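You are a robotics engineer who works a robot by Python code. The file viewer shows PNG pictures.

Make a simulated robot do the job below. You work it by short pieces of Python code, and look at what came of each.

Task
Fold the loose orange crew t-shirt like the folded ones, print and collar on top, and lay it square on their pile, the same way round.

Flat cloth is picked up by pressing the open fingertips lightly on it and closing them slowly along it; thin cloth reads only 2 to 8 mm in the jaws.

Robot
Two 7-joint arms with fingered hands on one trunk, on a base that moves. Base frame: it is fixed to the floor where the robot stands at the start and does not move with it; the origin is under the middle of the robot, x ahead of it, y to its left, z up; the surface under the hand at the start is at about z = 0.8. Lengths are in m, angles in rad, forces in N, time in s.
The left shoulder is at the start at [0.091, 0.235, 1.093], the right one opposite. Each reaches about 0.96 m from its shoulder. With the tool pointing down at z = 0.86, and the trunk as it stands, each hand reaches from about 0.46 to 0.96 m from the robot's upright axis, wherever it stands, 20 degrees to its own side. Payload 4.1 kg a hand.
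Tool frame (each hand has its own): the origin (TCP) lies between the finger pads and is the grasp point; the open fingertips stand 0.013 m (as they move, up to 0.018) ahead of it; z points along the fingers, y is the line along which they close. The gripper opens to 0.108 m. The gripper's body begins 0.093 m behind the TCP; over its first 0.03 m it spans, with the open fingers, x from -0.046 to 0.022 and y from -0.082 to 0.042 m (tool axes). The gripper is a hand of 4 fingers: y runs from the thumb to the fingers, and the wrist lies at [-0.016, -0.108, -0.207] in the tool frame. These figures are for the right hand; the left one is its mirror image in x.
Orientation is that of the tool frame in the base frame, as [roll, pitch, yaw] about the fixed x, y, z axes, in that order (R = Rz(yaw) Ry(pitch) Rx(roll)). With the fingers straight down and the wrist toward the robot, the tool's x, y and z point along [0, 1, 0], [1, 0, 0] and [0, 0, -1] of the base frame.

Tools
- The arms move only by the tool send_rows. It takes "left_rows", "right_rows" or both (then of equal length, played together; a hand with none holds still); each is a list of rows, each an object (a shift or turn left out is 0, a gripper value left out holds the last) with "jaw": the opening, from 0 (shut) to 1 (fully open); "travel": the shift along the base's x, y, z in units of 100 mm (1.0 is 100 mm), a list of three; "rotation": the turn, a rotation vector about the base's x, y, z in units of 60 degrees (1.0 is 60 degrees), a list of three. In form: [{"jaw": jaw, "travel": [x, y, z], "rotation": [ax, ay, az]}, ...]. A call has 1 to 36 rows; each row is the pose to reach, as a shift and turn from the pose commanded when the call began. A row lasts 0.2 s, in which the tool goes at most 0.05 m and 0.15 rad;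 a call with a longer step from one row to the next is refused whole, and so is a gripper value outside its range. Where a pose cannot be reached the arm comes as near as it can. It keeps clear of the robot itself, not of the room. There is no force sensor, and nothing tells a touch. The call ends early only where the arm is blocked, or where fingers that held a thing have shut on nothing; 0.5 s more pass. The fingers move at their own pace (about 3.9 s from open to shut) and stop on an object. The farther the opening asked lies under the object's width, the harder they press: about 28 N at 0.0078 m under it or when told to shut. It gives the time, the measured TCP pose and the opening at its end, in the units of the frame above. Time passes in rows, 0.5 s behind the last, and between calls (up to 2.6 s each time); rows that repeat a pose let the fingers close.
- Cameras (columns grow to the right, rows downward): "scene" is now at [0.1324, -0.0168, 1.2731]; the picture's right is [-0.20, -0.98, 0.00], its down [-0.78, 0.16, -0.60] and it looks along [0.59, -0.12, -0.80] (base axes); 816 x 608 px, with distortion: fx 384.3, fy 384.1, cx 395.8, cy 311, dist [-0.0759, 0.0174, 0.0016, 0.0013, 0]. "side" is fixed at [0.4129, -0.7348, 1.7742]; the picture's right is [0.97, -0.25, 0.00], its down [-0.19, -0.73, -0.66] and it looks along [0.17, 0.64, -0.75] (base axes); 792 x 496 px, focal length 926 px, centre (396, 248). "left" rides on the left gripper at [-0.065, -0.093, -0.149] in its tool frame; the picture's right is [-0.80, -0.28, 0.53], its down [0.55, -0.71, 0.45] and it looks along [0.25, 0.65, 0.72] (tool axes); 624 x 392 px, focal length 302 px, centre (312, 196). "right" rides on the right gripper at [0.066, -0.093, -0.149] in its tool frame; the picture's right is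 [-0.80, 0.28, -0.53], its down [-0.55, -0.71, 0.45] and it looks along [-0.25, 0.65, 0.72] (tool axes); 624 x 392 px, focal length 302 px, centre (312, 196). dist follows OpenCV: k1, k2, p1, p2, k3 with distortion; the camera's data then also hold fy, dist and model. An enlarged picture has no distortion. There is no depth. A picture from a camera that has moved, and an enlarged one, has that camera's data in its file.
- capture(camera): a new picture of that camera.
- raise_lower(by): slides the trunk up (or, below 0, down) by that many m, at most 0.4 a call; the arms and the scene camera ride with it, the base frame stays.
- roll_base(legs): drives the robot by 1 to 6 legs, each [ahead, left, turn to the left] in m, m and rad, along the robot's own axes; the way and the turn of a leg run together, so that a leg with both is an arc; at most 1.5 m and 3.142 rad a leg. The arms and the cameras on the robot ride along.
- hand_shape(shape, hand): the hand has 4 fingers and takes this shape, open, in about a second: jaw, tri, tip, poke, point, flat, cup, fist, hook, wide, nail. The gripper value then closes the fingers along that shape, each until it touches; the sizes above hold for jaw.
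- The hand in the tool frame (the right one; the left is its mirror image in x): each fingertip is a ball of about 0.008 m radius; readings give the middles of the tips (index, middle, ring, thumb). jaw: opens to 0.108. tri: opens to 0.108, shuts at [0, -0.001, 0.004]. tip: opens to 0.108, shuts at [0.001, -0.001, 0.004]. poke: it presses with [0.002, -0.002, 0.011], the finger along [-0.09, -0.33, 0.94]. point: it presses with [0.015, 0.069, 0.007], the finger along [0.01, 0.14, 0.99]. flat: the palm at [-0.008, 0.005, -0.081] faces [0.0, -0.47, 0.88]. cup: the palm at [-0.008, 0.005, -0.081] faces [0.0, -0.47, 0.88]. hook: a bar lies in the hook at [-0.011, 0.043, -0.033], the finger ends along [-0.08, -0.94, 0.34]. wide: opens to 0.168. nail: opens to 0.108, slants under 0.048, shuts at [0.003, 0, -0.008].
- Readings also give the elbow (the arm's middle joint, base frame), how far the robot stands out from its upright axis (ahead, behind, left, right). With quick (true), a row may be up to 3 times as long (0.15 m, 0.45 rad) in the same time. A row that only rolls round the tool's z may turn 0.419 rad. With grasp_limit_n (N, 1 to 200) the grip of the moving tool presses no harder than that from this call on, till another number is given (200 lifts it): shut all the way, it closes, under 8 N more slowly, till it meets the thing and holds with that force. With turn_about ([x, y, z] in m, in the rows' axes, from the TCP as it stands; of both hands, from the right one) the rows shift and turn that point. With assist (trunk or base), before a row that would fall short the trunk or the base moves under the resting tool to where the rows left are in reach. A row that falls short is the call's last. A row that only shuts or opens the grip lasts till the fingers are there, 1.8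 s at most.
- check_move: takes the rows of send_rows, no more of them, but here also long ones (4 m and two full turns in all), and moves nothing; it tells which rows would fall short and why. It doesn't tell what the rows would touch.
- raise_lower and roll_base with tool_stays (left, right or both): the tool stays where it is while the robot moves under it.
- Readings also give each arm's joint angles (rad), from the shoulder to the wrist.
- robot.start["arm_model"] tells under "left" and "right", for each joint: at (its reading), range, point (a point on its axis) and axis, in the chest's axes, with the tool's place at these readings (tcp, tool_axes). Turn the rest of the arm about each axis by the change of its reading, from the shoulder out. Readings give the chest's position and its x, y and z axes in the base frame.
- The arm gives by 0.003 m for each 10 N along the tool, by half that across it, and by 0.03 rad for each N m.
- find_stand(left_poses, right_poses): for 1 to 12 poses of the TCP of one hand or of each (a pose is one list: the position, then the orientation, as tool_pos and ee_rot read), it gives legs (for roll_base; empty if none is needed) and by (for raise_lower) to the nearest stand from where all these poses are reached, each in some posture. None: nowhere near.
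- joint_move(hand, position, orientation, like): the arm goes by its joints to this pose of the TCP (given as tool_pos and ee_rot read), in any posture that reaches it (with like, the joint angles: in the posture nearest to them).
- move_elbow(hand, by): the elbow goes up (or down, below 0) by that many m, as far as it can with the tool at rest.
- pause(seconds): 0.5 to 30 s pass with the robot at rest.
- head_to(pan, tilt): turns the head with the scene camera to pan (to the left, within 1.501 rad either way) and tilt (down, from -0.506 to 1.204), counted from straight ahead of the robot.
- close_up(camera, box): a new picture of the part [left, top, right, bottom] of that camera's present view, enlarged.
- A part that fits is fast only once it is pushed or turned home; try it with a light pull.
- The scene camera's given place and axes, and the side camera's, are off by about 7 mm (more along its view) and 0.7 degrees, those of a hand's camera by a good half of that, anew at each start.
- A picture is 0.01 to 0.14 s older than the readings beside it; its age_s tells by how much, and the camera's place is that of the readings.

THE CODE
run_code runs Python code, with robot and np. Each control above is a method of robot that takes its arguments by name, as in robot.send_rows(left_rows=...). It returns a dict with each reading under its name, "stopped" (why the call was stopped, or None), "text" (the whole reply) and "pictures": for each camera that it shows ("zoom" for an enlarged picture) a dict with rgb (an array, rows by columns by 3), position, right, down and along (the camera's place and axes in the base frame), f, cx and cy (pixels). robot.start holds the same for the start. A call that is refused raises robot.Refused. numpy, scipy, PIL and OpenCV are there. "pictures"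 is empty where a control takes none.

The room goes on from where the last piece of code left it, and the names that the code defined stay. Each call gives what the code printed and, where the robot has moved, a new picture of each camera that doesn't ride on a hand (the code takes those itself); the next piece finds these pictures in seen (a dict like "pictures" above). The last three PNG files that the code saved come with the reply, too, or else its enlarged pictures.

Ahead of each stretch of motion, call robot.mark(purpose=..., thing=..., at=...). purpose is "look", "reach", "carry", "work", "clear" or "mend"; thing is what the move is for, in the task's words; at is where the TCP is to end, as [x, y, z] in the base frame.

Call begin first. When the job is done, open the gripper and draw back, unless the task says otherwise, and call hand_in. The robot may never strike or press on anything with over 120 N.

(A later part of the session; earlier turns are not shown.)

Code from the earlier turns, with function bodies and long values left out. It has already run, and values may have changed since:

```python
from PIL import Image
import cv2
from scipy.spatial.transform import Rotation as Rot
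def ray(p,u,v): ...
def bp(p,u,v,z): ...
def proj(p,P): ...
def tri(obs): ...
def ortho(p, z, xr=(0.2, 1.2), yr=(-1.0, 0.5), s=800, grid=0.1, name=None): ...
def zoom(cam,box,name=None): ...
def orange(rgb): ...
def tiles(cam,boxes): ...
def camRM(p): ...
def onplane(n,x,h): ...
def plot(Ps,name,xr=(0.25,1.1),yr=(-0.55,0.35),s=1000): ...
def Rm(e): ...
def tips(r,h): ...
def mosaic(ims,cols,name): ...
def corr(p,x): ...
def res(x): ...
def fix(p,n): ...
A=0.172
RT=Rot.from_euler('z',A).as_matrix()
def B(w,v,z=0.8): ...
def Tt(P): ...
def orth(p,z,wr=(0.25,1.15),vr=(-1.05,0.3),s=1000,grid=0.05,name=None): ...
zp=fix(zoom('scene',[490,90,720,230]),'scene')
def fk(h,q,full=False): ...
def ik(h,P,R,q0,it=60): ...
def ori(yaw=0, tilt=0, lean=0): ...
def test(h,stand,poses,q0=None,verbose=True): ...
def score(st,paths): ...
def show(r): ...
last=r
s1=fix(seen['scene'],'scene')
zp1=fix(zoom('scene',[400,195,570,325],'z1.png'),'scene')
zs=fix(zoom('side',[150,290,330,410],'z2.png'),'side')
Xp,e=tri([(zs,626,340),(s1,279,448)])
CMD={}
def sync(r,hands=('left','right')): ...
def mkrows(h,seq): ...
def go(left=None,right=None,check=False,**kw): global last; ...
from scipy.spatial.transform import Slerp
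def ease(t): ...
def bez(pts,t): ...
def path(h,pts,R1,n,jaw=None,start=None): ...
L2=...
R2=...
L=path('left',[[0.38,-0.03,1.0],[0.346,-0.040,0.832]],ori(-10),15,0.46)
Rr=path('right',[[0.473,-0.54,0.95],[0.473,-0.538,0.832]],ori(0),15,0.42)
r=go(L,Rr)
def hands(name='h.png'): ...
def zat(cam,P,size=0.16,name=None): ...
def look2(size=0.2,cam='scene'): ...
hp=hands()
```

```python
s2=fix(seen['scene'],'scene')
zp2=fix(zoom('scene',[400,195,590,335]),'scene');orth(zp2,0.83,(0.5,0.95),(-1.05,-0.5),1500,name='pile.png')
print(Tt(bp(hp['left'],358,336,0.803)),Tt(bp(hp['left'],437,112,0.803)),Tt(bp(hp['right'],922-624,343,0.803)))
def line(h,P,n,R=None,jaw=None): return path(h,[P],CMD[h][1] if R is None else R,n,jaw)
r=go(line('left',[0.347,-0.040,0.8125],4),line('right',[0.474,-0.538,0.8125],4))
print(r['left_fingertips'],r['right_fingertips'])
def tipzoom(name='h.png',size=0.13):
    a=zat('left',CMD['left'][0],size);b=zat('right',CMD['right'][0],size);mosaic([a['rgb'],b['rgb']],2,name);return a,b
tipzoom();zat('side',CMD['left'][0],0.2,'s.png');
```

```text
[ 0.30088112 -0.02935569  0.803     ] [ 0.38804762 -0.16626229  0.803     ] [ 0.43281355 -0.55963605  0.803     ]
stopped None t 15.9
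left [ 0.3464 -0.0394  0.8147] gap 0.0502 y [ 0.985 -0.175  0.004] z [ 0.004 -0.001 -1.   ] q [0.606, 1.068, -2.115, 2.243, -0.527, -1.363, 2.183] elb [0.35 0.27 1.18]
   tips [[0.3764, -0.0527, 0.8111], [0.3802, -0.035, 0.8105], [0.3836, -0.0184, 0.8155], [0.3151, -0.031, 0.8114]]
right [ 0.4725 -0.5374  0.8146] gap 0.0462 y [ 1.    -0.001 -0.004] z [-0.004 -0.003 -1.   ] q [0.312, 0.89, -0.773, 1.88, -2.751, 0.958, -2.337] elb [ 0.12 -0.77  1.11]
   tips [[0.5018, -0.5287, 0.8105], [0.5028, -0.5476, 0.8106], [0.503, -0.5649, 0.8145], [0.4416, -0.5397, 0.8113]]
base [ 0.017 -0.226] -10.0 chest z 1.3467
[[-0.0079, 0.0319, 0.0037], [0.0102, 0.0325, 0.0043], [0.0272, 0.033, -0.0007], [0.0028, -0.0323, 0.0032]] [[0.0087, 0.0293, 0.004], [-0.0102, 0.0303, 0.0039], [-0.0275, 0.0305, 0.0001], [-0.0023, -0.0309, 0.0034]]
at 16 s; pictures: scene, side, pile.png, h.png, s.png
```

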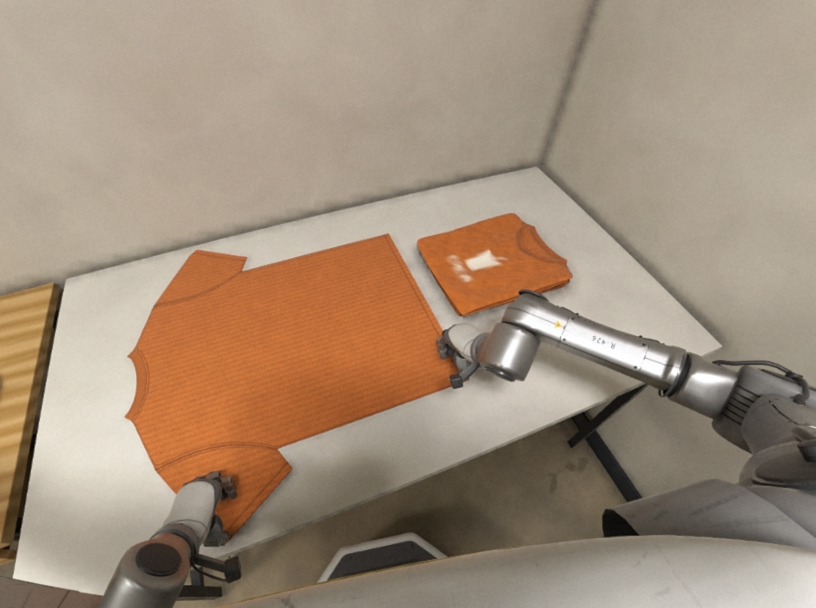

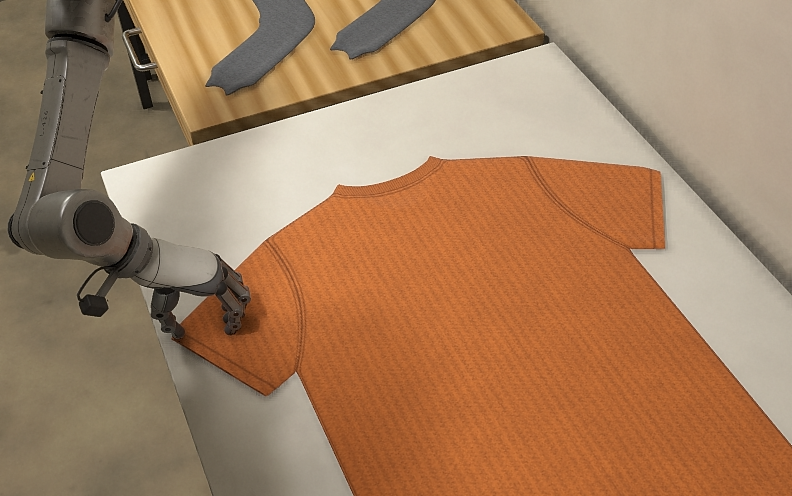

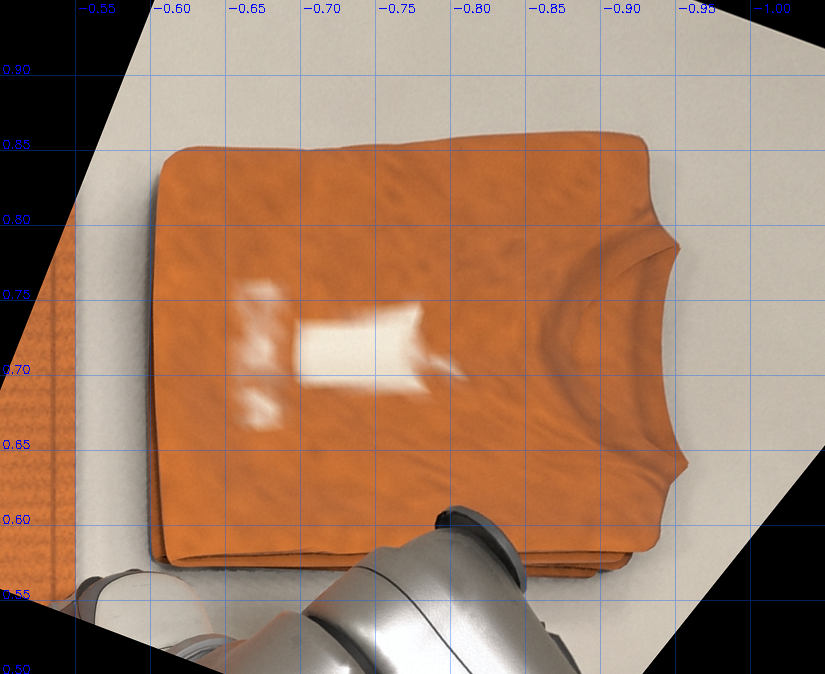

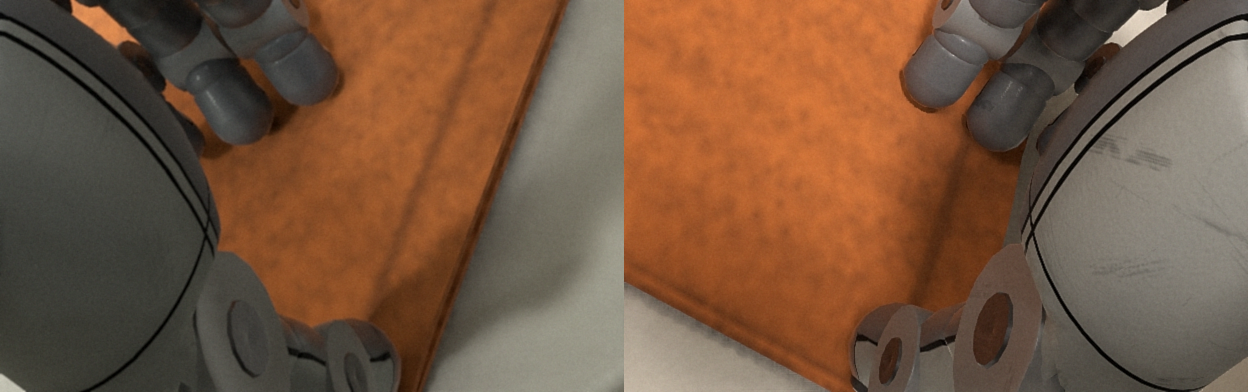

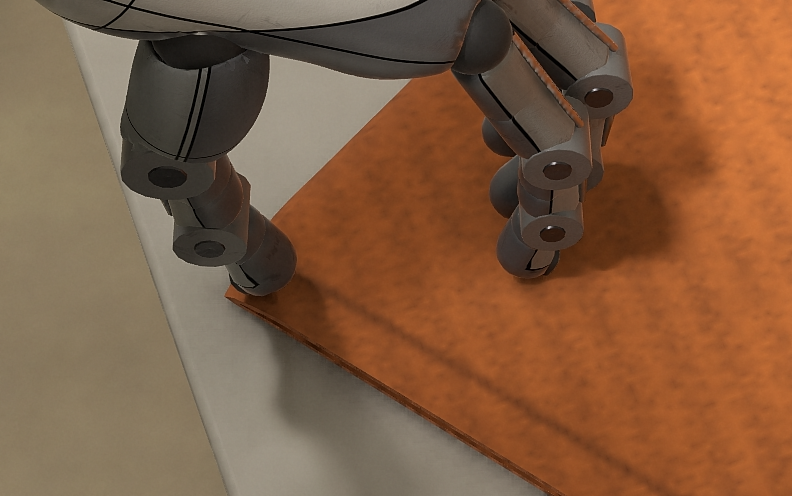

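```python
def pinch(h,g0,n=12,keep=+1,dz=-0.0007,gend=0.0):
    # keep=+1: fingers stay put; -1: thumb stays put; 0: symmetric
    P,R=CMD[h];y=R[:,1].copy();y[2]=0;out=[]
    gs=list(np.linspace(g0,0.012,n-2)[1:])+[gend]*3
    gp=g0
    for g in gs:
        gp=max(g,gp-0.0052,0.004)
        out.append((P+keep*y*(g0-gp)/2+[0,0,dz],R,g/0.108))
    return out
robot.mark(purpose='reach',thing='near sleeve and hem corner of the loose orange t-shirt',at=B(0.37,-0.044,0.812).tolist())
r=go(pinch('left',0.050),pinch('right',0.046))
print(r['left_fingertips'],r['right_fingertips'])
tipzoom();zat('side',CMD['left'][0],0.2,'s.png');
```

```text
stopped None t 18.8
left [ 0.3683 -0.0432  0.8138] gap 0.0068 y [ 0.985 -0.173  0.002] z [ 0.002 -0.    -1.   ] q [0.651, 1.068, -2.103, 2.225, -0.478, -1.325, 2.183] elb [0.36 0.26 1.19]
   tips [[0.3768, -0.0538, 0.8106], [0.3777, -0.0338, 0.8118], [0.3797, -0.0176, 0.8137], [0.3648, -0.0448, 0.8149]]
right [ 0.4936 -0.5367  0.8141] gap 0.0053 y [ 1.    -0.001 -0.004] z [-0.004 -0.002 -1.   ] q [0.356, 0.866, -0.784, 1.82, -2.723, 0.948, -2.358] elb [ 0.14 -0.77  1.11]
   tips [[0.5024, -0.5287, 0.811], [0.5027, -0.5463, 0.8114], [0.4992, -0.5629, 0.8138], [0.4961, -0.5335, 0.8148]]
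base [ 0.017 -0.226] -10.0 chest z 1.3466
[[-0.009, 0.0102, 0.0032], [0.0109, 0.0076, 0.002], [0.0272, 0.0068, 0.0001], [-0.0022, -0.0032, -0.0011]] [[0.008, 0.0088, 0.0031], [-0.0096, 0.0091, 0.0027], [-0.0262, 0.0056, 0.0003], [0.0032, 0.0025, -0.0007]]
at 19 s; pictures: scene, side, h.png, s.png
```

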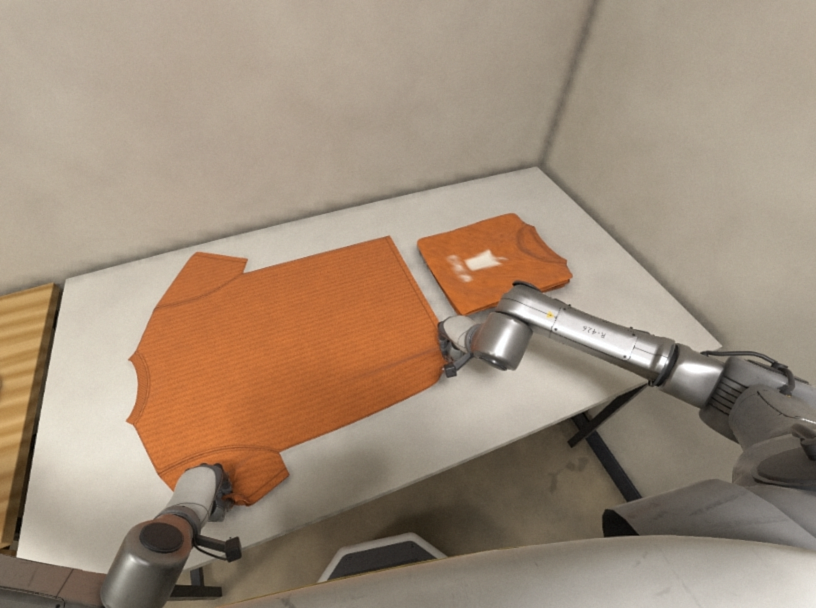

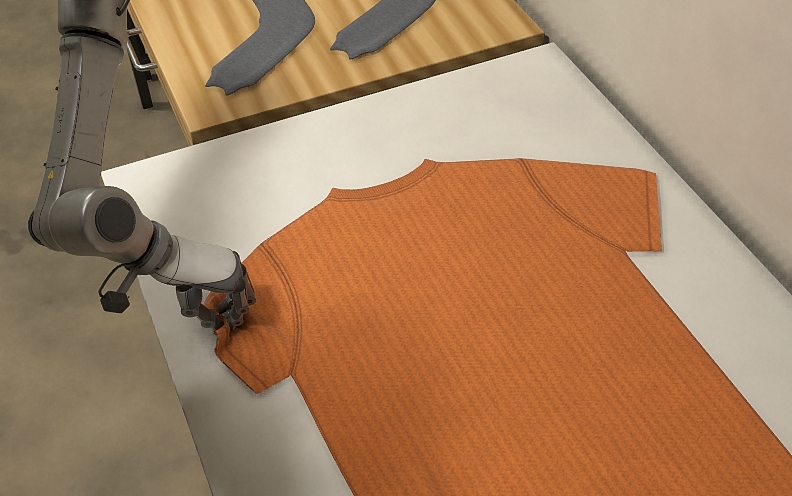

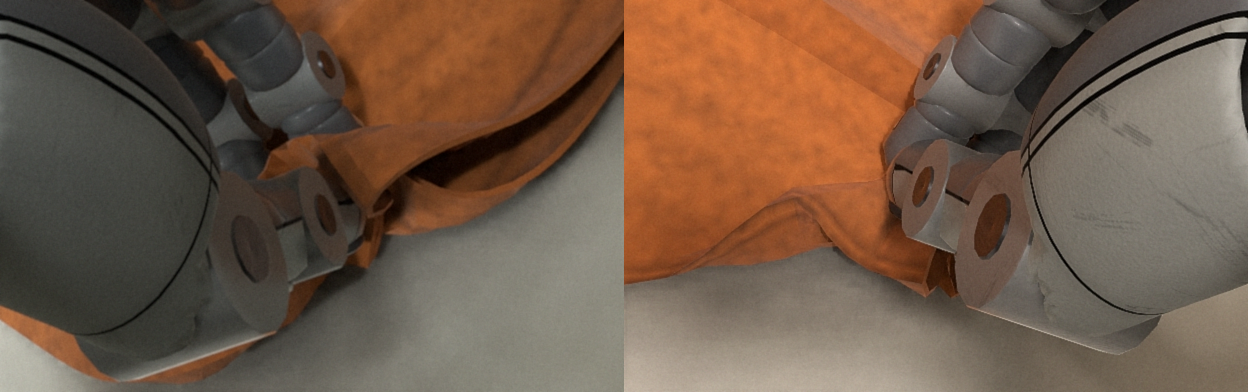

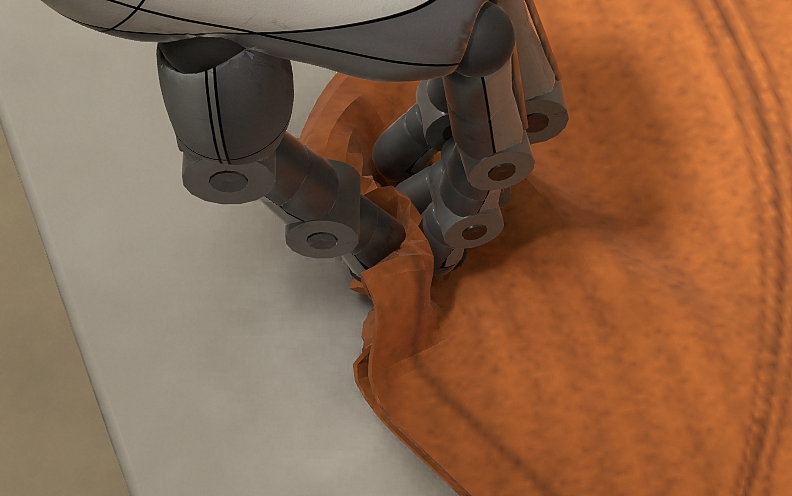

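```python
def top(z=0.803,name='o1.png',wr=(0.25,1.15),vr=(-1.05,0.3),grid=0.1,s=1000):
    p=fix(robot.capture(camera='scene')['pictures']['scene'],'scene')
    cs=np.array([proj(p,B(w,v,z)) for w in wr for v in vr])
    lo=np.clip(cs.min(0),0,[816,608]);hi=np.clip(cs.max(0),0,[816,608])
    im=orth(p,z,wr,vr,s,None)
    xs=np.linspace(lo[0],hi[0],3);ys=np.linspace(lo[1],hi[1],3)
    for i in range(2):
        for j in range(2):
            zz=fix(zoom('scene',[max(xs[i]-12,0),max(ys[j]-12,0),min(xs[i+1]+12,816),min(ys[j+1]+12,608)]),'scene')
            o=orth(zz,z,wr,vr,s,None);mk=dict(zz);mk['rgb']=np.full_like(zz['rgb'],255)
            m=cv2.erode(orth(mk,z,wr,vr,s,None)[...,0],np.ones((5,5),np.uint8))>250
            im[m]=o[m]
    raw=im.copy();ov=im.copy();H,W=im.shape[:2]
    for x in np.arange(np.ceil(wr[0]/grid)*grid,wr[1],grid):
        rr=int(round((wr[1]-x)*s));cv2.line(ov,(0,rr),(W,rr),(0,90,255),1)
        for q in(im,ov):cv2.putText(q,'%.2f'%x,(2,rr-2),0,0.4,(0,0,255),1)
    for y in np.arange(np.ceil(vr[0]/grid)*grid,vr[1],grid):
        c=int(round((vr[1]-y)*s));cv2.line(ov,(c,0),(c,H),(0,90,255),1)
        for q in(im,ov):cv2.putText(q,'%.2f'%y,(c+2,12),0,0.4,(0,0,255),1)
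    Image.fromarray(cv2.addWeighted(im,0.7,ov,0.3,0)).save(name);return raw
top();
orth(fix(seen['side'],'side'),0.803,vr=(-0.6,0.3),grid=0.1,name='o2.png');
```

```text
at 19 s; pictures: o1.png, o2.png
```

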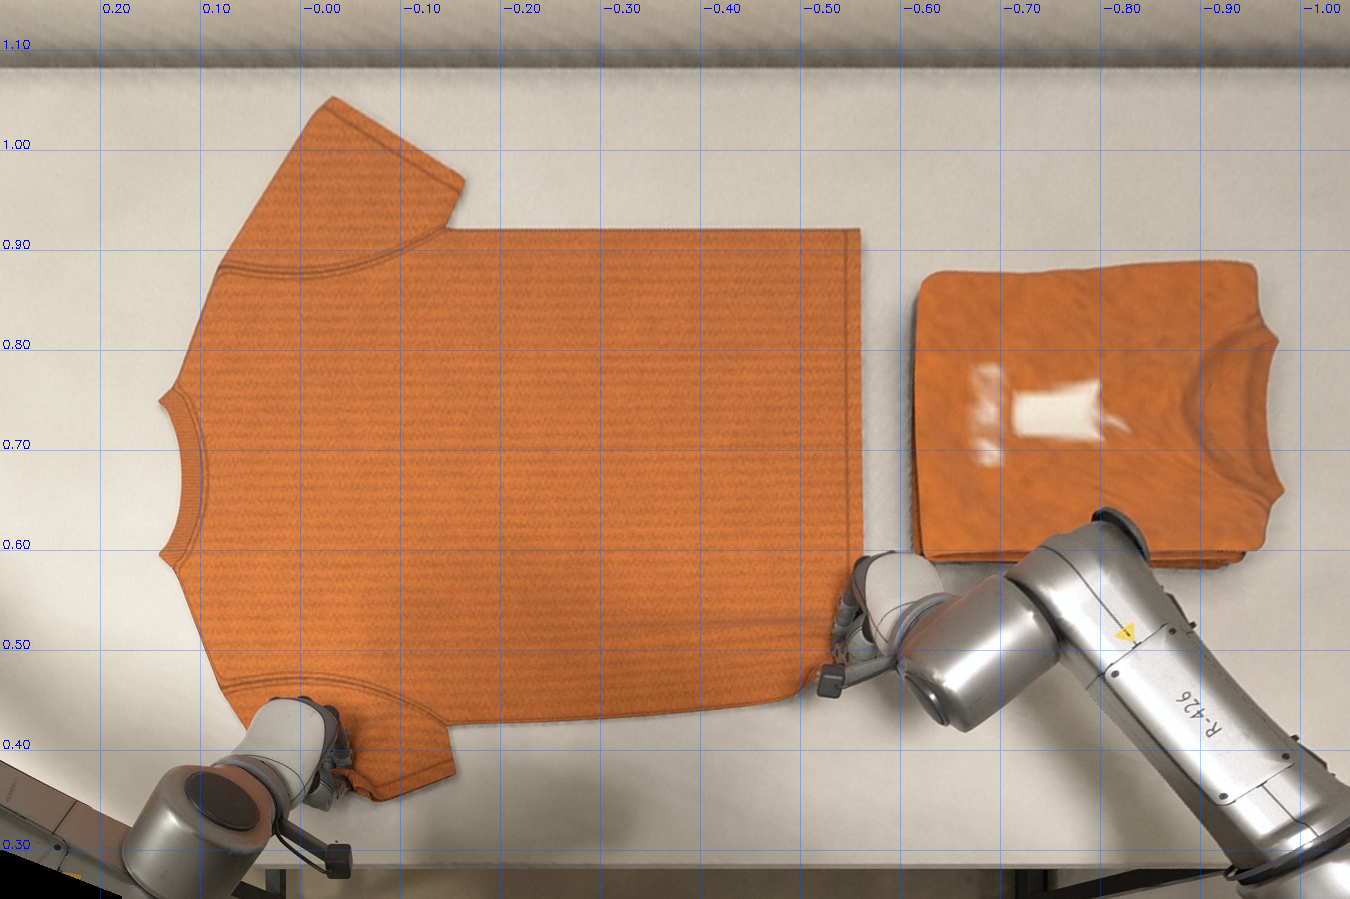

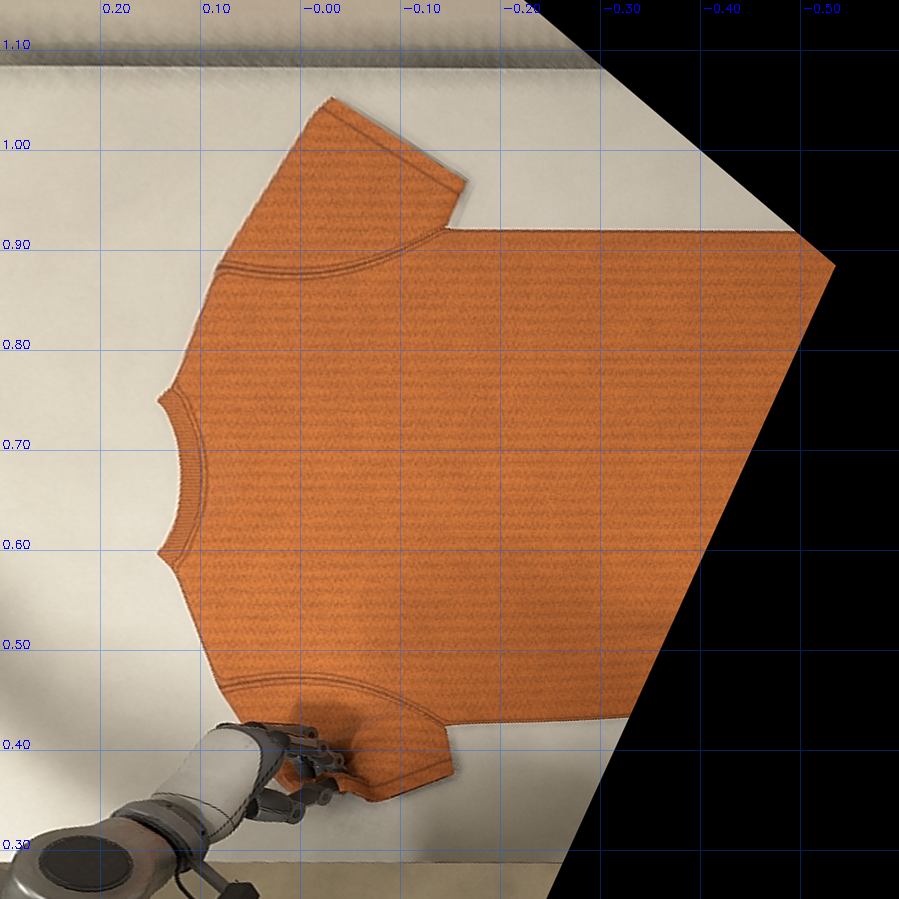

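```python
robot.mark(purpose='work',thing='near side of the loose orange t-shirt (fold in)',at=B(0.685,-0.044,0.832).tolist())
L=path('left',[[0.43,-0.044,0.93],[0.53,-0.044,1.0],[0.62,-0.044,0.93],[0.685,-0.044,0.835]],ori(-5,-25),20)
Rr=path('right',[[0.50,-0.538,0.84],[0.53,-0.538,0.855],[0.555,-0.538,0.845],[0.565,-0.538,0.830]],ori(0,-25),20)
print(np.round([l[0] for l in L],3)[::2].tolist(),np.round([l[0] for l in Rr],3)[::2].tolist())
r=go(L,Rr)
top();tipzoom(size=0.25);
```

```text
[[0.374, -0.044, 0.821], [0.39, -0.044, 0.846], [0.414, -0.044, 0.879], [0.448, -0.044, 0.912], [0.493, -0.044, 0.937], [0.546, -0.044, 0.942], [0.595, -0.044, 0.925], [0.634, -0.044, 0.896], [0.661, -0.044, 0.867], [0.679, -0.044, 0.843]] [[0.495, -0.538, 0.814], [0.497, -0.538, 0.82], [0.502, -0.538, 0.828], [0.509, -0.538, 0.836], [0.519, -0.538, 0.842], [0.53, -0.538, 0.845], [0.542, -0.538, 0.844], [0.552, -0.538, 0.841], [0.559, -0.538, 0.837], [0.564, -0.538, 0.832]]
clock: 22.0
left_tool_pos: [0.5097, 0.0446, 0.9423]
left_ee_rot: [-2.932, 0.005, 1.607]
left_finger_gap: 0.0032
left_shape: jaw
left_fingertips: [[-0.0079, 0.0105, 0.0041], [0.0111, 0.0084, 0.0031], [0.0265, 0.0049, 0.0006], [-0.0021, -0.001, 0.0]]
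left_joint angles: [1.18, 1.297, -1.995, 2.381, 0.33, -1.019, 1.883]
left_elbow: [0.357, 0.334, 1.351]
right_tool_pos: [0.6057, -0.4398, 0.845]
right_ee_rot: [-2.934, 0.003, 1.743]
right_finger_gap: 0.0
right_shape: jaw
right_fingertips: [[0.0105, 0.0093, 0.0064], [-0.0107, 0.001, 0.0016], [-0.0274, 0.0039, 0.0006], [0.0035, 0.0052, -0.0024]]
right_joint angles: [0.546, 0.85, -0.813, 1.695, -2.429, 1.126, -2.487]
right_elbow: [0.331, -0.717, 1.134]
left joints allow a turn about the tool's z of: [1.222, -1.396]
right joints allow a turn about the tool's z of: [6.109, -0.349]
trunk travel left (down, up): [-0.85, 0.09]
robot x, y, heading: [0.0556, -0.22, -0.002]
stands out: [0.62, 0.29, 0.64, 0.58]
chest position: [0.0605, -0.2227, 1.3429]
chest axes: [[1.0, -0.0022, -0.0032], [0.0022, 1.0, -0.0003], [0.0032, 0.0002, 1.0]]
head pan, tilt: [-0.202, 0.923]
stopped in row 10 (right hand): the held thing left the tool; the commanded pose is now the measured one
stopped stopped in row 10 (right hand): the held thing left the tool; the commanded pose is now the measured one t 22.0
left [ 0.5098 -0.0433  0.9423] gap 0.0032 y [ 0.969 -0.133 -0.208] z [-0.207  0.023 -0.978] q [1.18, 1.297, -1.995, 2.381, 0.33, -1.019, 1.883] elb [0.41 0.27 1.35]
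   tips [[0.5181, -0.0524, 0.9361], [0.5188, -0.0333, 0.9375], [0.518, -0.0177, 0.9406], [0.5086, -0.0452, 0.9425]]
right [ 0.5215 -0.537   0.845 ] gap 0.0 y [ 0.979 -0.    -0.206] z [-0.206 -0.003 -0.979] q [0.546, 0.85, -0.813, 1.695, -2.429, 1.126, -2.487] elb [ 0.2  -0.76  1.13]
   tips [[0.5293, -0.5265, 0.8368], [0.5221, -0.5477, 0.8433], [0.5252, -0.5644, 0.8437], [0.5271, -0.5335, 0.8463]]
base [ 0.017 -0.226] -10.0 chest z 1.3429
at 24 s; pictures: scene, side, o1.png, h.png
```

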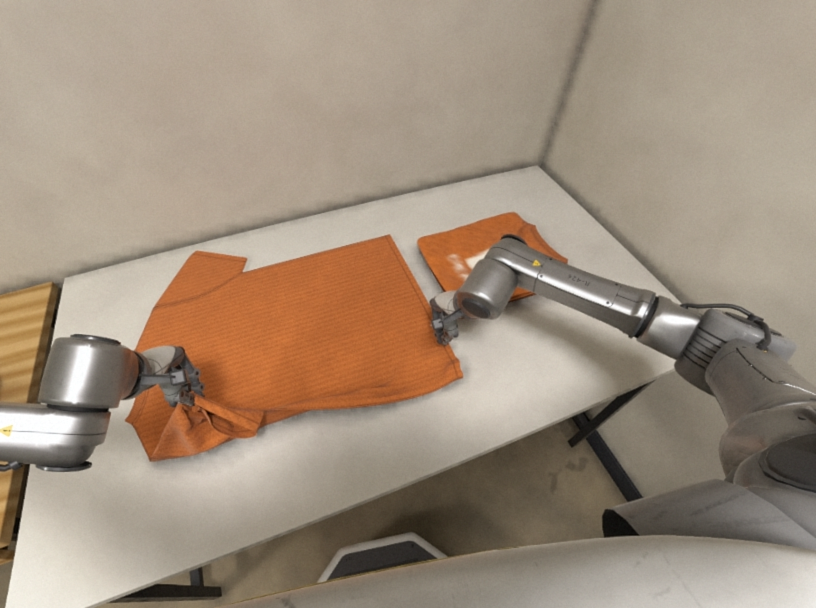

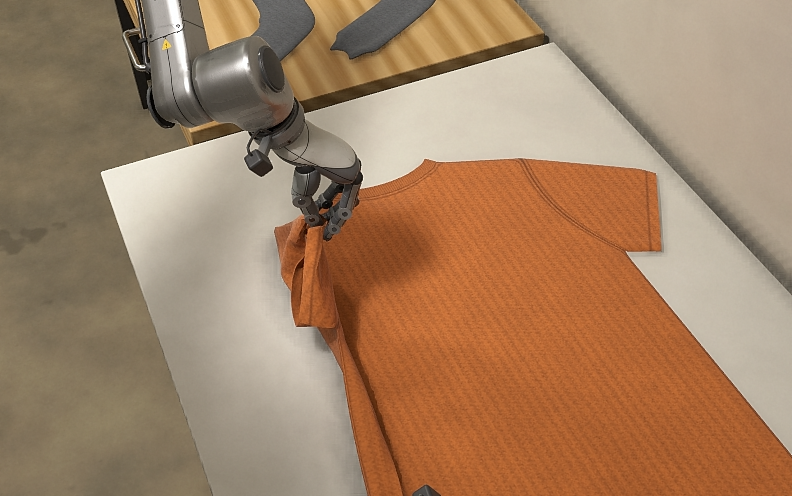

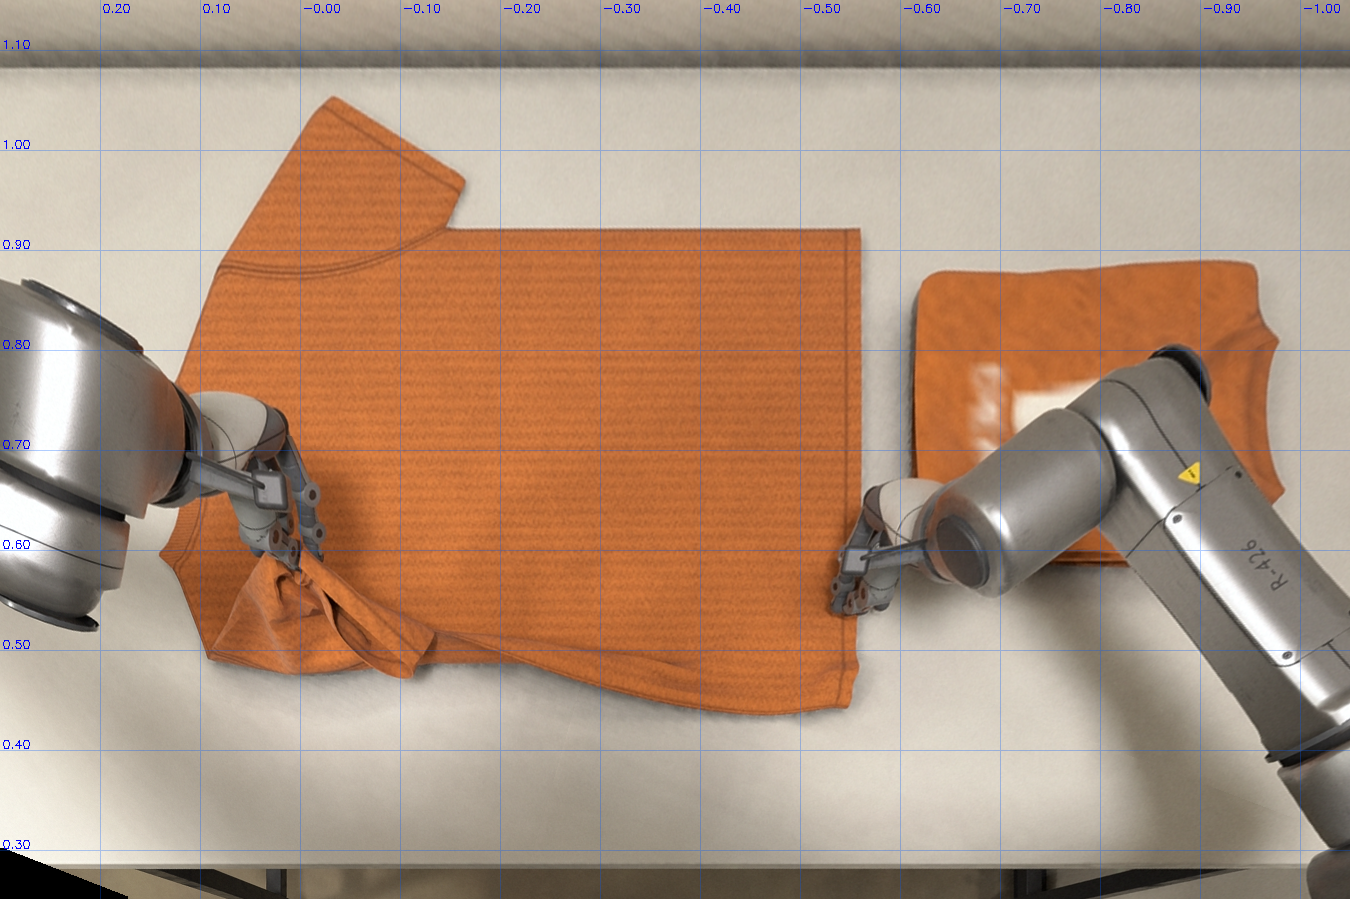

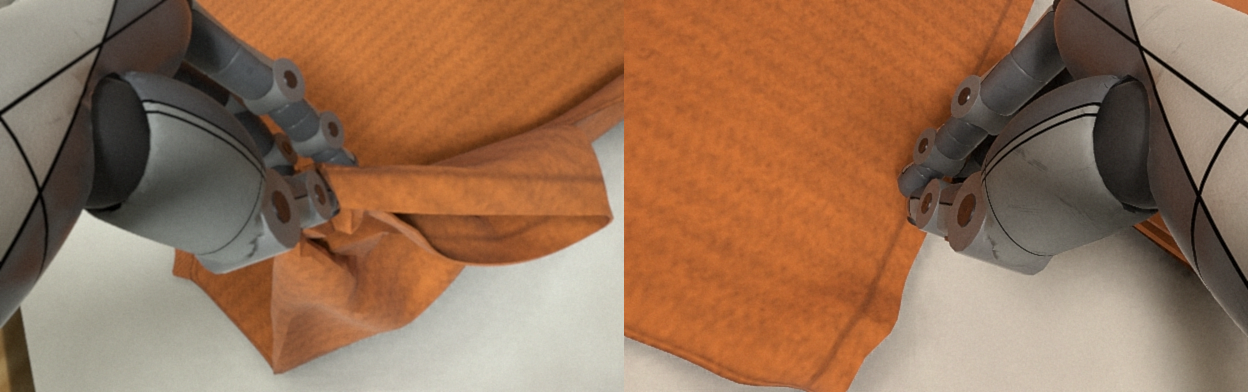

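```python
def stand(r):
    b=r['robot x, y, heading'];p=Tt([b[0],b[1],0]);return (p[0],p[1],np.degrees(b[2]-A),r['chest position'][2]-1.0776)
def oriW(yaw,tw=0,tv=0):
    # yaw first, then tips swung toward +w by tw and toward +v by tv (deg)
    return Rot.from_euler('x',tv,degrees=True).as_matrix()@Rot.from_euler('y',-tw,degrees=True).as_matrix()@ori(yaw)
st=stand(last)
for yaw in(-90,-60,45,90):
    print(yaw);test('right',st,[([0.5,-0.53,0.86],oriW(yaw/2)),([0.455,-0.51,0.813],oriW(yaw)),([0.53,-0.51,0.88],oriW(yaw,-15)),([0.61,-0.51,0.83],oriW(yaw,-35))],q0=np.array(last['right_joint angles']))
raw=top(wr=(0.38,0.68),vr=(-0.65,-0.25),s=2500,grid=0.05)
hp=hands()
```

```text
-90
right [ 0.5  -0.53  0.86] err 0.000 marg 0.31 [ 1.15  0.82 -1.69  1.86 -2.55  1.41 -0.95] elbow [ 0.34 -0.72  1.27]
right [ 0.455 -0.51   0.813] err 0.000 marg 0.52 [ 1.23  0.56 -1.91  1.57 -2.07  1.49 -0.25] elbow [ 0.4  -0.64  1.25]
right [ 0.53 -0.51  0.88] err 0.000 marg 0.46 [ 1.38  0.51 -1.91  1.25 -1.72  1.55 -0.74] elbow [ 0.42 -0.61  1.3 ]
right [ 0.61 -0.51  0.83] err 0.026 marg 0.02 [ 1.07  0.1  -0.73  0.35 -2.84  1.88 -1.61] elbow [ 0.4  -0.49  1.18]
-60
right [ 0.5  -0.53  0.86] err 0.000 marg 0.16 [ 0.98  0.92 -1.49  1.93 -2.7   1.32 -1.29] elbow [ 0.29 -0.76  1.24]
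right [ 0.455 -0.51   0.813] err 0.000 marg 0.46 [ 1.24  0.62 -1.96  1.77 -2.4   1.43 -0.5 ] elbow [ 0.39 -0.66  1.26]
right [ 0.53 -0.51  0.88] err 0.000 marg 0.63 [ 1.37  0.64 -1.85  1.5  -1.99  1.38 -1.03] elbow [ 0.4  -0.65  1.31]
right [ 0.61 -0.51  0.83] err 0.000 marg 0.52 [ 1.24  0.28 -1.76  0.55 -1.76  1.46 -1.81] elbow [ 0.42 -0.54  1.22]
45
right [ 0.5  -0.53  0.86] err 0.000 marg 0.44 [ 0.89  1.1  -1.43  1.8  -2.43  0.54 -2.38] elbow [ 0.24 -0.8   1.26]
right [ 0.455 -0.51   0.813] err 0.000 marg 0.43 [ 1.11  1.01 -1.87  1.72 -2.43  0.17 -2.51] elbow [ 0.29 -0.78  1.28]
right [ 0.53 -0.51  0.88] err 0.003 marg 0.02 [ 1.69  0.59 -2.55  1.5  -2.54 -0.29 -1.66] elbow [ 0.42 -0.62  1.42]
right [ 0.61 -0.51  0.83] err 0.069 marg 0.02 [ 1.4   0.25 -2.55  0.57 -2.84 -1.03 -0.98] elbow [ 0.43 -0.53  1.26]
90
right [ 0.5  -0.53  0.86] err 0.179 marg 0.02 [ 0.85  1.09 -1.45  1.61 -1.57  0.36 -2.98] elbow [ 0.23 -0.8   1.25]
right [ 0.455 -0.51   0.813] err 0.525 marg 0.02 [ 0.52  0.68 -0.74  1.18 -1.56  1.21 -2.98] elbow [ 0.22 -0.71  1.09]
right [ 0.53 -0.51  0.88] err 0.532 marg 0.02 [ 0.83  0.49 -0.72  0.65 -1.55  1.54 -2.98] elbow [ 0.33 -0.64  1.14]
right [ 0.61 -0.51  0.83] err 0.558 marg 0.02 [ 1.25 -0.02 -0.87  0.05 -1.46  1.69 -2.98] elbow [ 0.42 -0.42  1.23]
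at 28 s; pictures: o1.png, h.png
```

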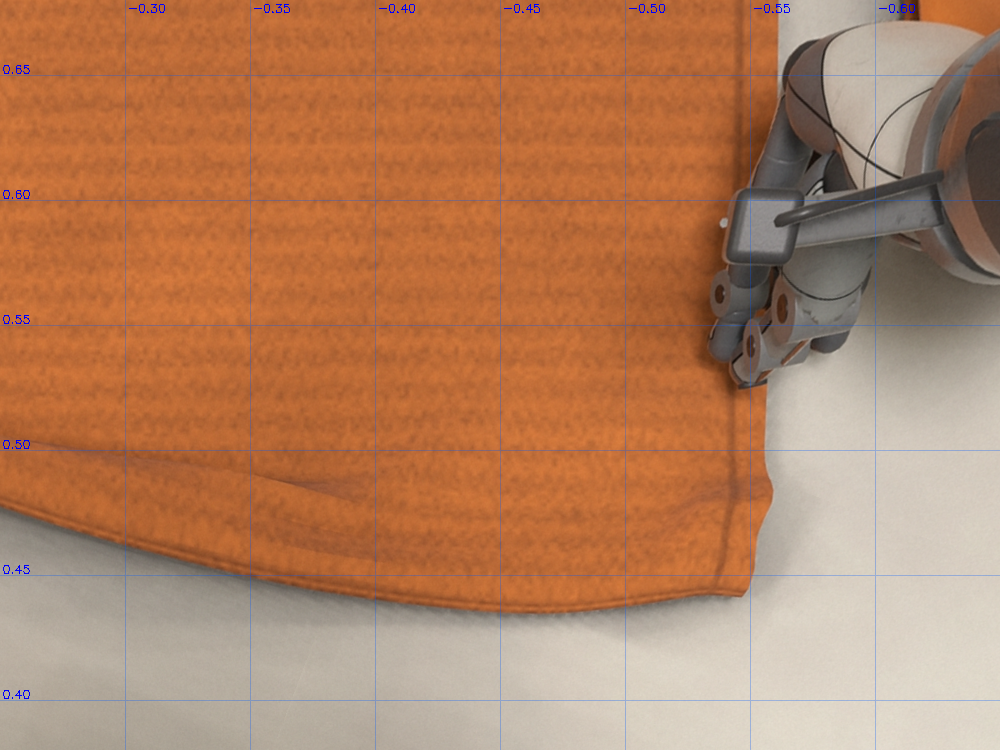

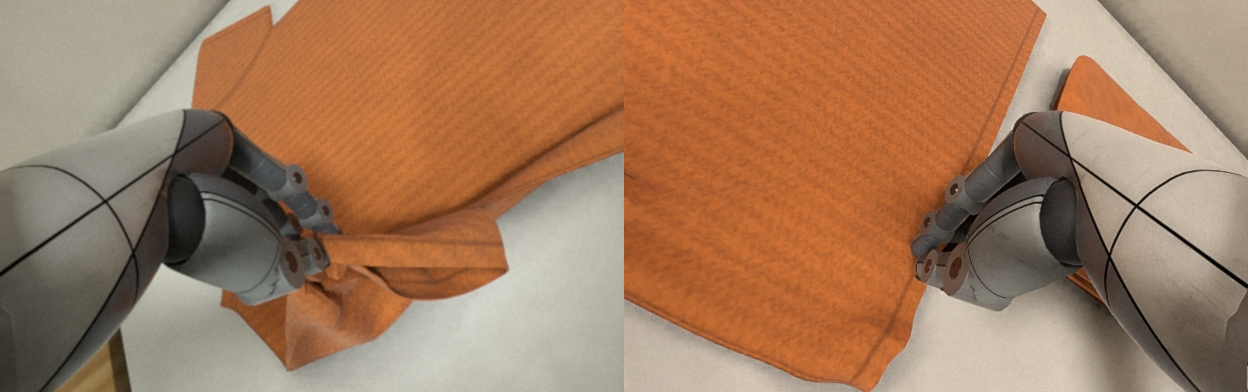

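```python
robot.mark(purpose='mend',thing='near hem corner of the loose orange t-shirt (grip anew)',at=B(0.457,-0.498,0.812).tolist())
Rr=path('right',[[0.49,-0.51,0.86],[0.457,-0.498,0.835]],oriW(-90),15,0.56)
Rr+=path('right',[[0.457,-0.498,0.8125]],oriW(-90),4,0.56,start=Rr[-1][:2])
r=go(None,Rr)
tipzoom(size=0.2);
```

```text
stopped None t 32.4
left [ 0.5099 -0.0427  0.9418] gap 0.0 y [ 0.97  -0.132 -0.206] z [-0.205  0.021 -0.979] q [1.178, 1.295, -1.995, 2.377, 0.326, -1.021, 1.887] elb [0.41 0.27 1.35]
   tips [[0.5145, -0.0579, 0.9357], [0.519, -0.0348, 0.9361], [0.515, -0.0157, 0.941], [0.509, -0.0453, 0.9411]]
right [ 0.4574 -0.4976  0.8143] gap 0.0597 y [ 0.003 -1.     0.006] z [ 0.002 -0.006 -1.   ] q [0.798, 0.592, -1.267, 1.644, -2.538, 1.915, -0.569] elb [ 0.3  -0.68  1.13]
   tips [[0.4656, -0.5355, 0.81], [0.4479, -0.5358, 0.8108], [0.4304, -0.5358, 0.8133], [0.4538, -0.4598, 0.8111]]
base [ 0.017 -0.226] -10.0 chest z 1.3437
at 33 s; pictures: scene, side, h.png
```

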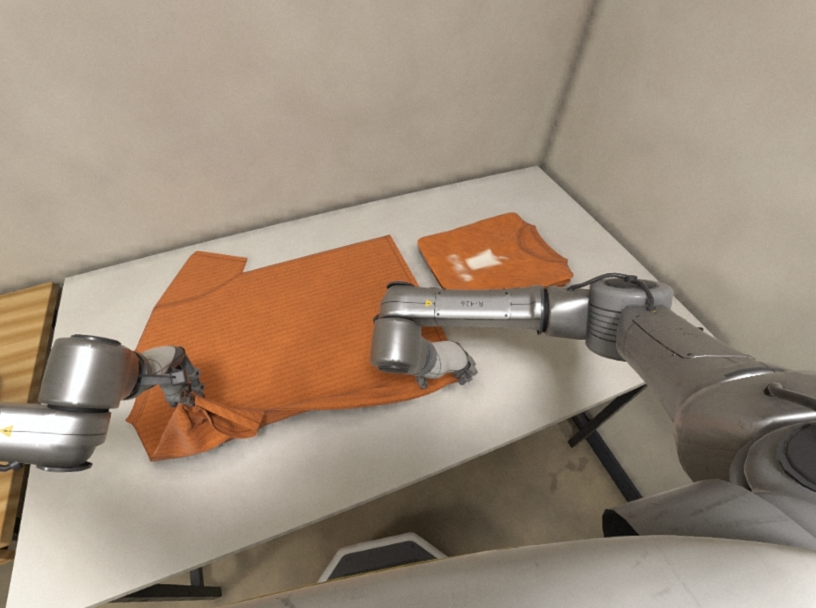

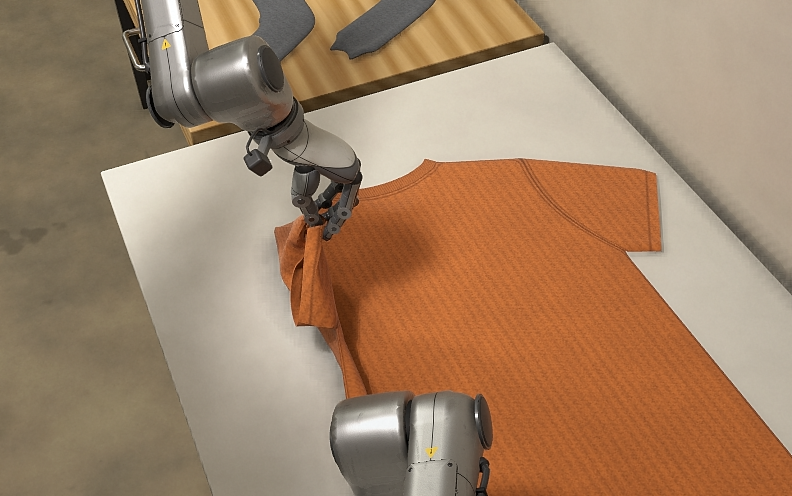

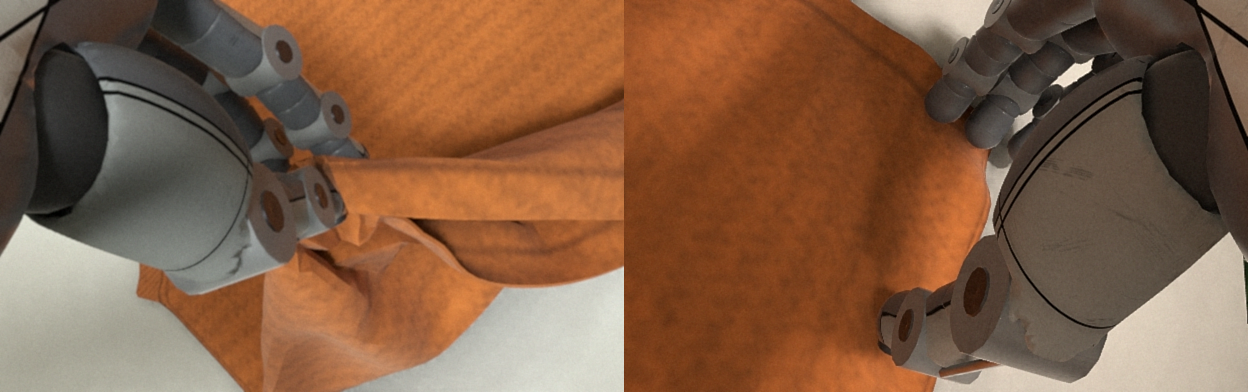

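```python
r=go(None,pinch('right',0.060,n=15,keep=-1),grasp_limit_n=10)
print(r['right_fingertips'])
a=zat('right',CMD['right'][0],0.15);b=zat('scene',CMD['right'][0],0.2);mosaic([a['rgb'],b['rgb']],2,'h.png')
```

```text
stopped None t 38.6
left [ 0.51   -0.0427  0.9418] gap 0.0 y [ 0.97  -0.133 -0.206] z [-0.205  0.023 -0.979] q [1.178, 1.295, -1.995, 2.379, 0.328, -1.021, 1.885] elb [0.41 0.27 1.35]
   tips [[0.516, -0.055, 0.9353], [0.519, -0.0344, 0.9354], [0.5151, -0.0158, 0.9411], [0.5078, -0.0454, 0.9409]]
right [ 0.4579 -0.4697  0.8132] gap 0.0139 y [ 0.002 -1.     0.002] z [ 0.002 -0.002 -1.   ] q [1.004, 0.532, -1.548, 1.583, -2.302, 1.782, -0.367] elb [ 0.36 -0.65  1.18]
   tips [[0.4657, -0.4819, 0.8107], [0.4486, -0.4831, 0.8106], [0.431, -0.4799, 0.8129], [0.4597, -0.4627, 0.8117]]
base [ 0.017 -0.226] -10.0 chest z 1.3433
[[0.0078, 0.0122, 0.0025], [-0.0093, 0.0134, 0.0026], [-0.0269, 0.0101, 0.0003], [0.0018, -0.007, 0.0015]]
at 39 s; pictures: scene, side, h.png
```

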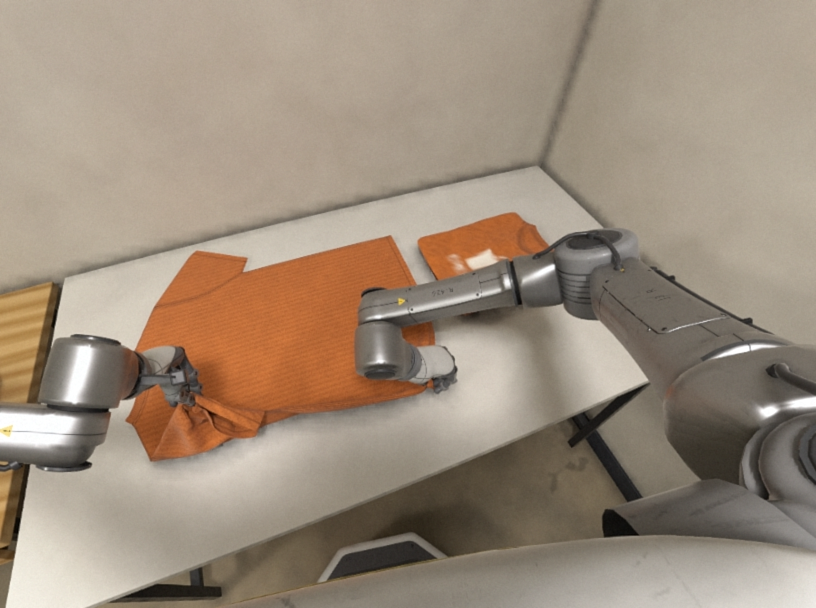

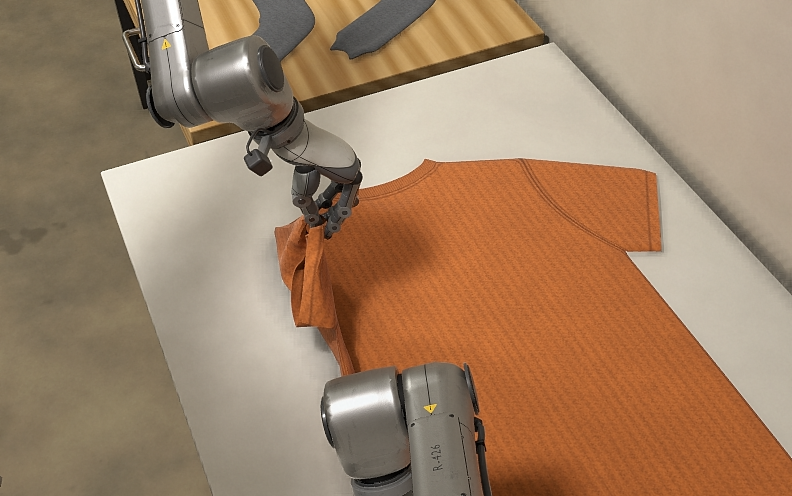

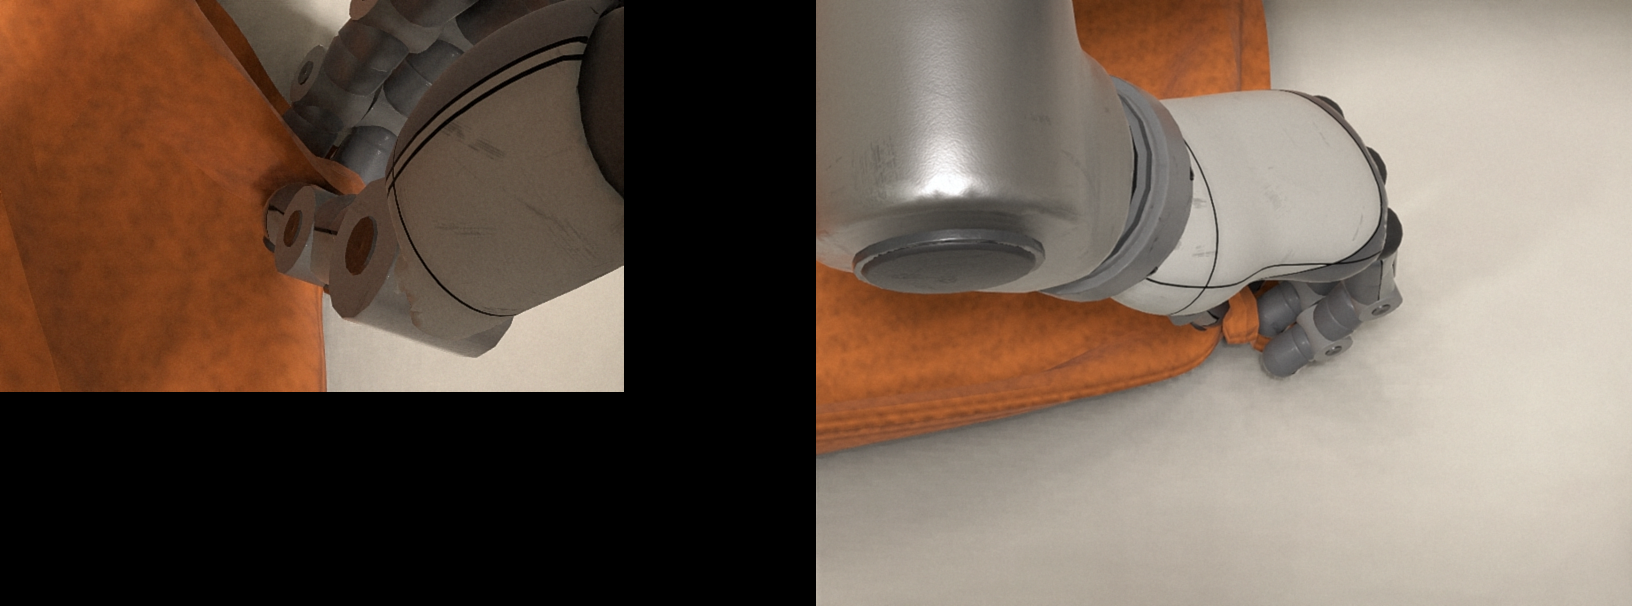

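```python
robot.mark(purpose='work',thing='near side of the loose orange t-shirt (fold in)',at=B(0.685,-0.044,0.835).tolist())
Rr=path('right',[[0.48,-0.474,0.87],[0.53,-0.478,0.905],[0.585,-0.48,0.875],[0.607,-0.48,0.832]],oriW(-85,-20),18)
L=[(CMD['left'][0],CMD['left'][1],None)]*7+path('left',[[0.62,-0.044,0.945],[0.685,-0.044,0.835]],ori(-5,-25),11)
c=go(L,Rr,check=True)
if 'every row is in reach' in c['text']:
    r=go(L,Rr)
    top();tipzoom(size=0.25);
```

```text
every row is in reach
left fingertips at the last pose, as now bent (base frame): [[0.689, 0.063, 0.827], [0.688, 0.083, 0.826], [0.682, 0.101, 0.834], [0.681, 0.071, 0.834]]
right fingertips at the last pose, as now bent (base frame): [[0.689, -0.378, 0.826], [0.674, -0.384, 0.832], [0.658, -0.384, 0.841], [0.68, -0.362, 0.83]]
stopped None t 43.7
left [ 0.6855 -0.0439  0.8346] gap 0.0 y [ 0.905 -0.077 -0.419] z [-0.418  0.032 -0.908] q [1.278, 0.902, -2.025, 1.574, 1.145, -0.625, 1.337] elb [0.49 0.15 1.31]
   tips [[0.6905, -0.0557, 0.8266], [0.6924, -0.0349, 0.8267], [0.689, -0.0167, 0.8336], [0.6833, -0.0466, 0.8341]]
right [ 0.6076 -0.4797  0.832 ] gap 0.0086 y [ 0.087 -0.996 -0.026] z [-0.339 -0.005 -0.941] q [1.197, 0.267, -1.548, 0.71, -2.042, 1.665, -1.175] elb [ 0.42 -0.54  1.21]
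   tips [[0.6159, -0.4892, 0.825], [0.5989, -0.4914, 0.8318], [0.5825, -0.488, 0.841], [0.6077, -0.4724, 0.8307]]
base [ 0.017 -0.226] -10.0 chest z 1.3427
at 46 s; pictures: scene, side, o1.png, h.png
```

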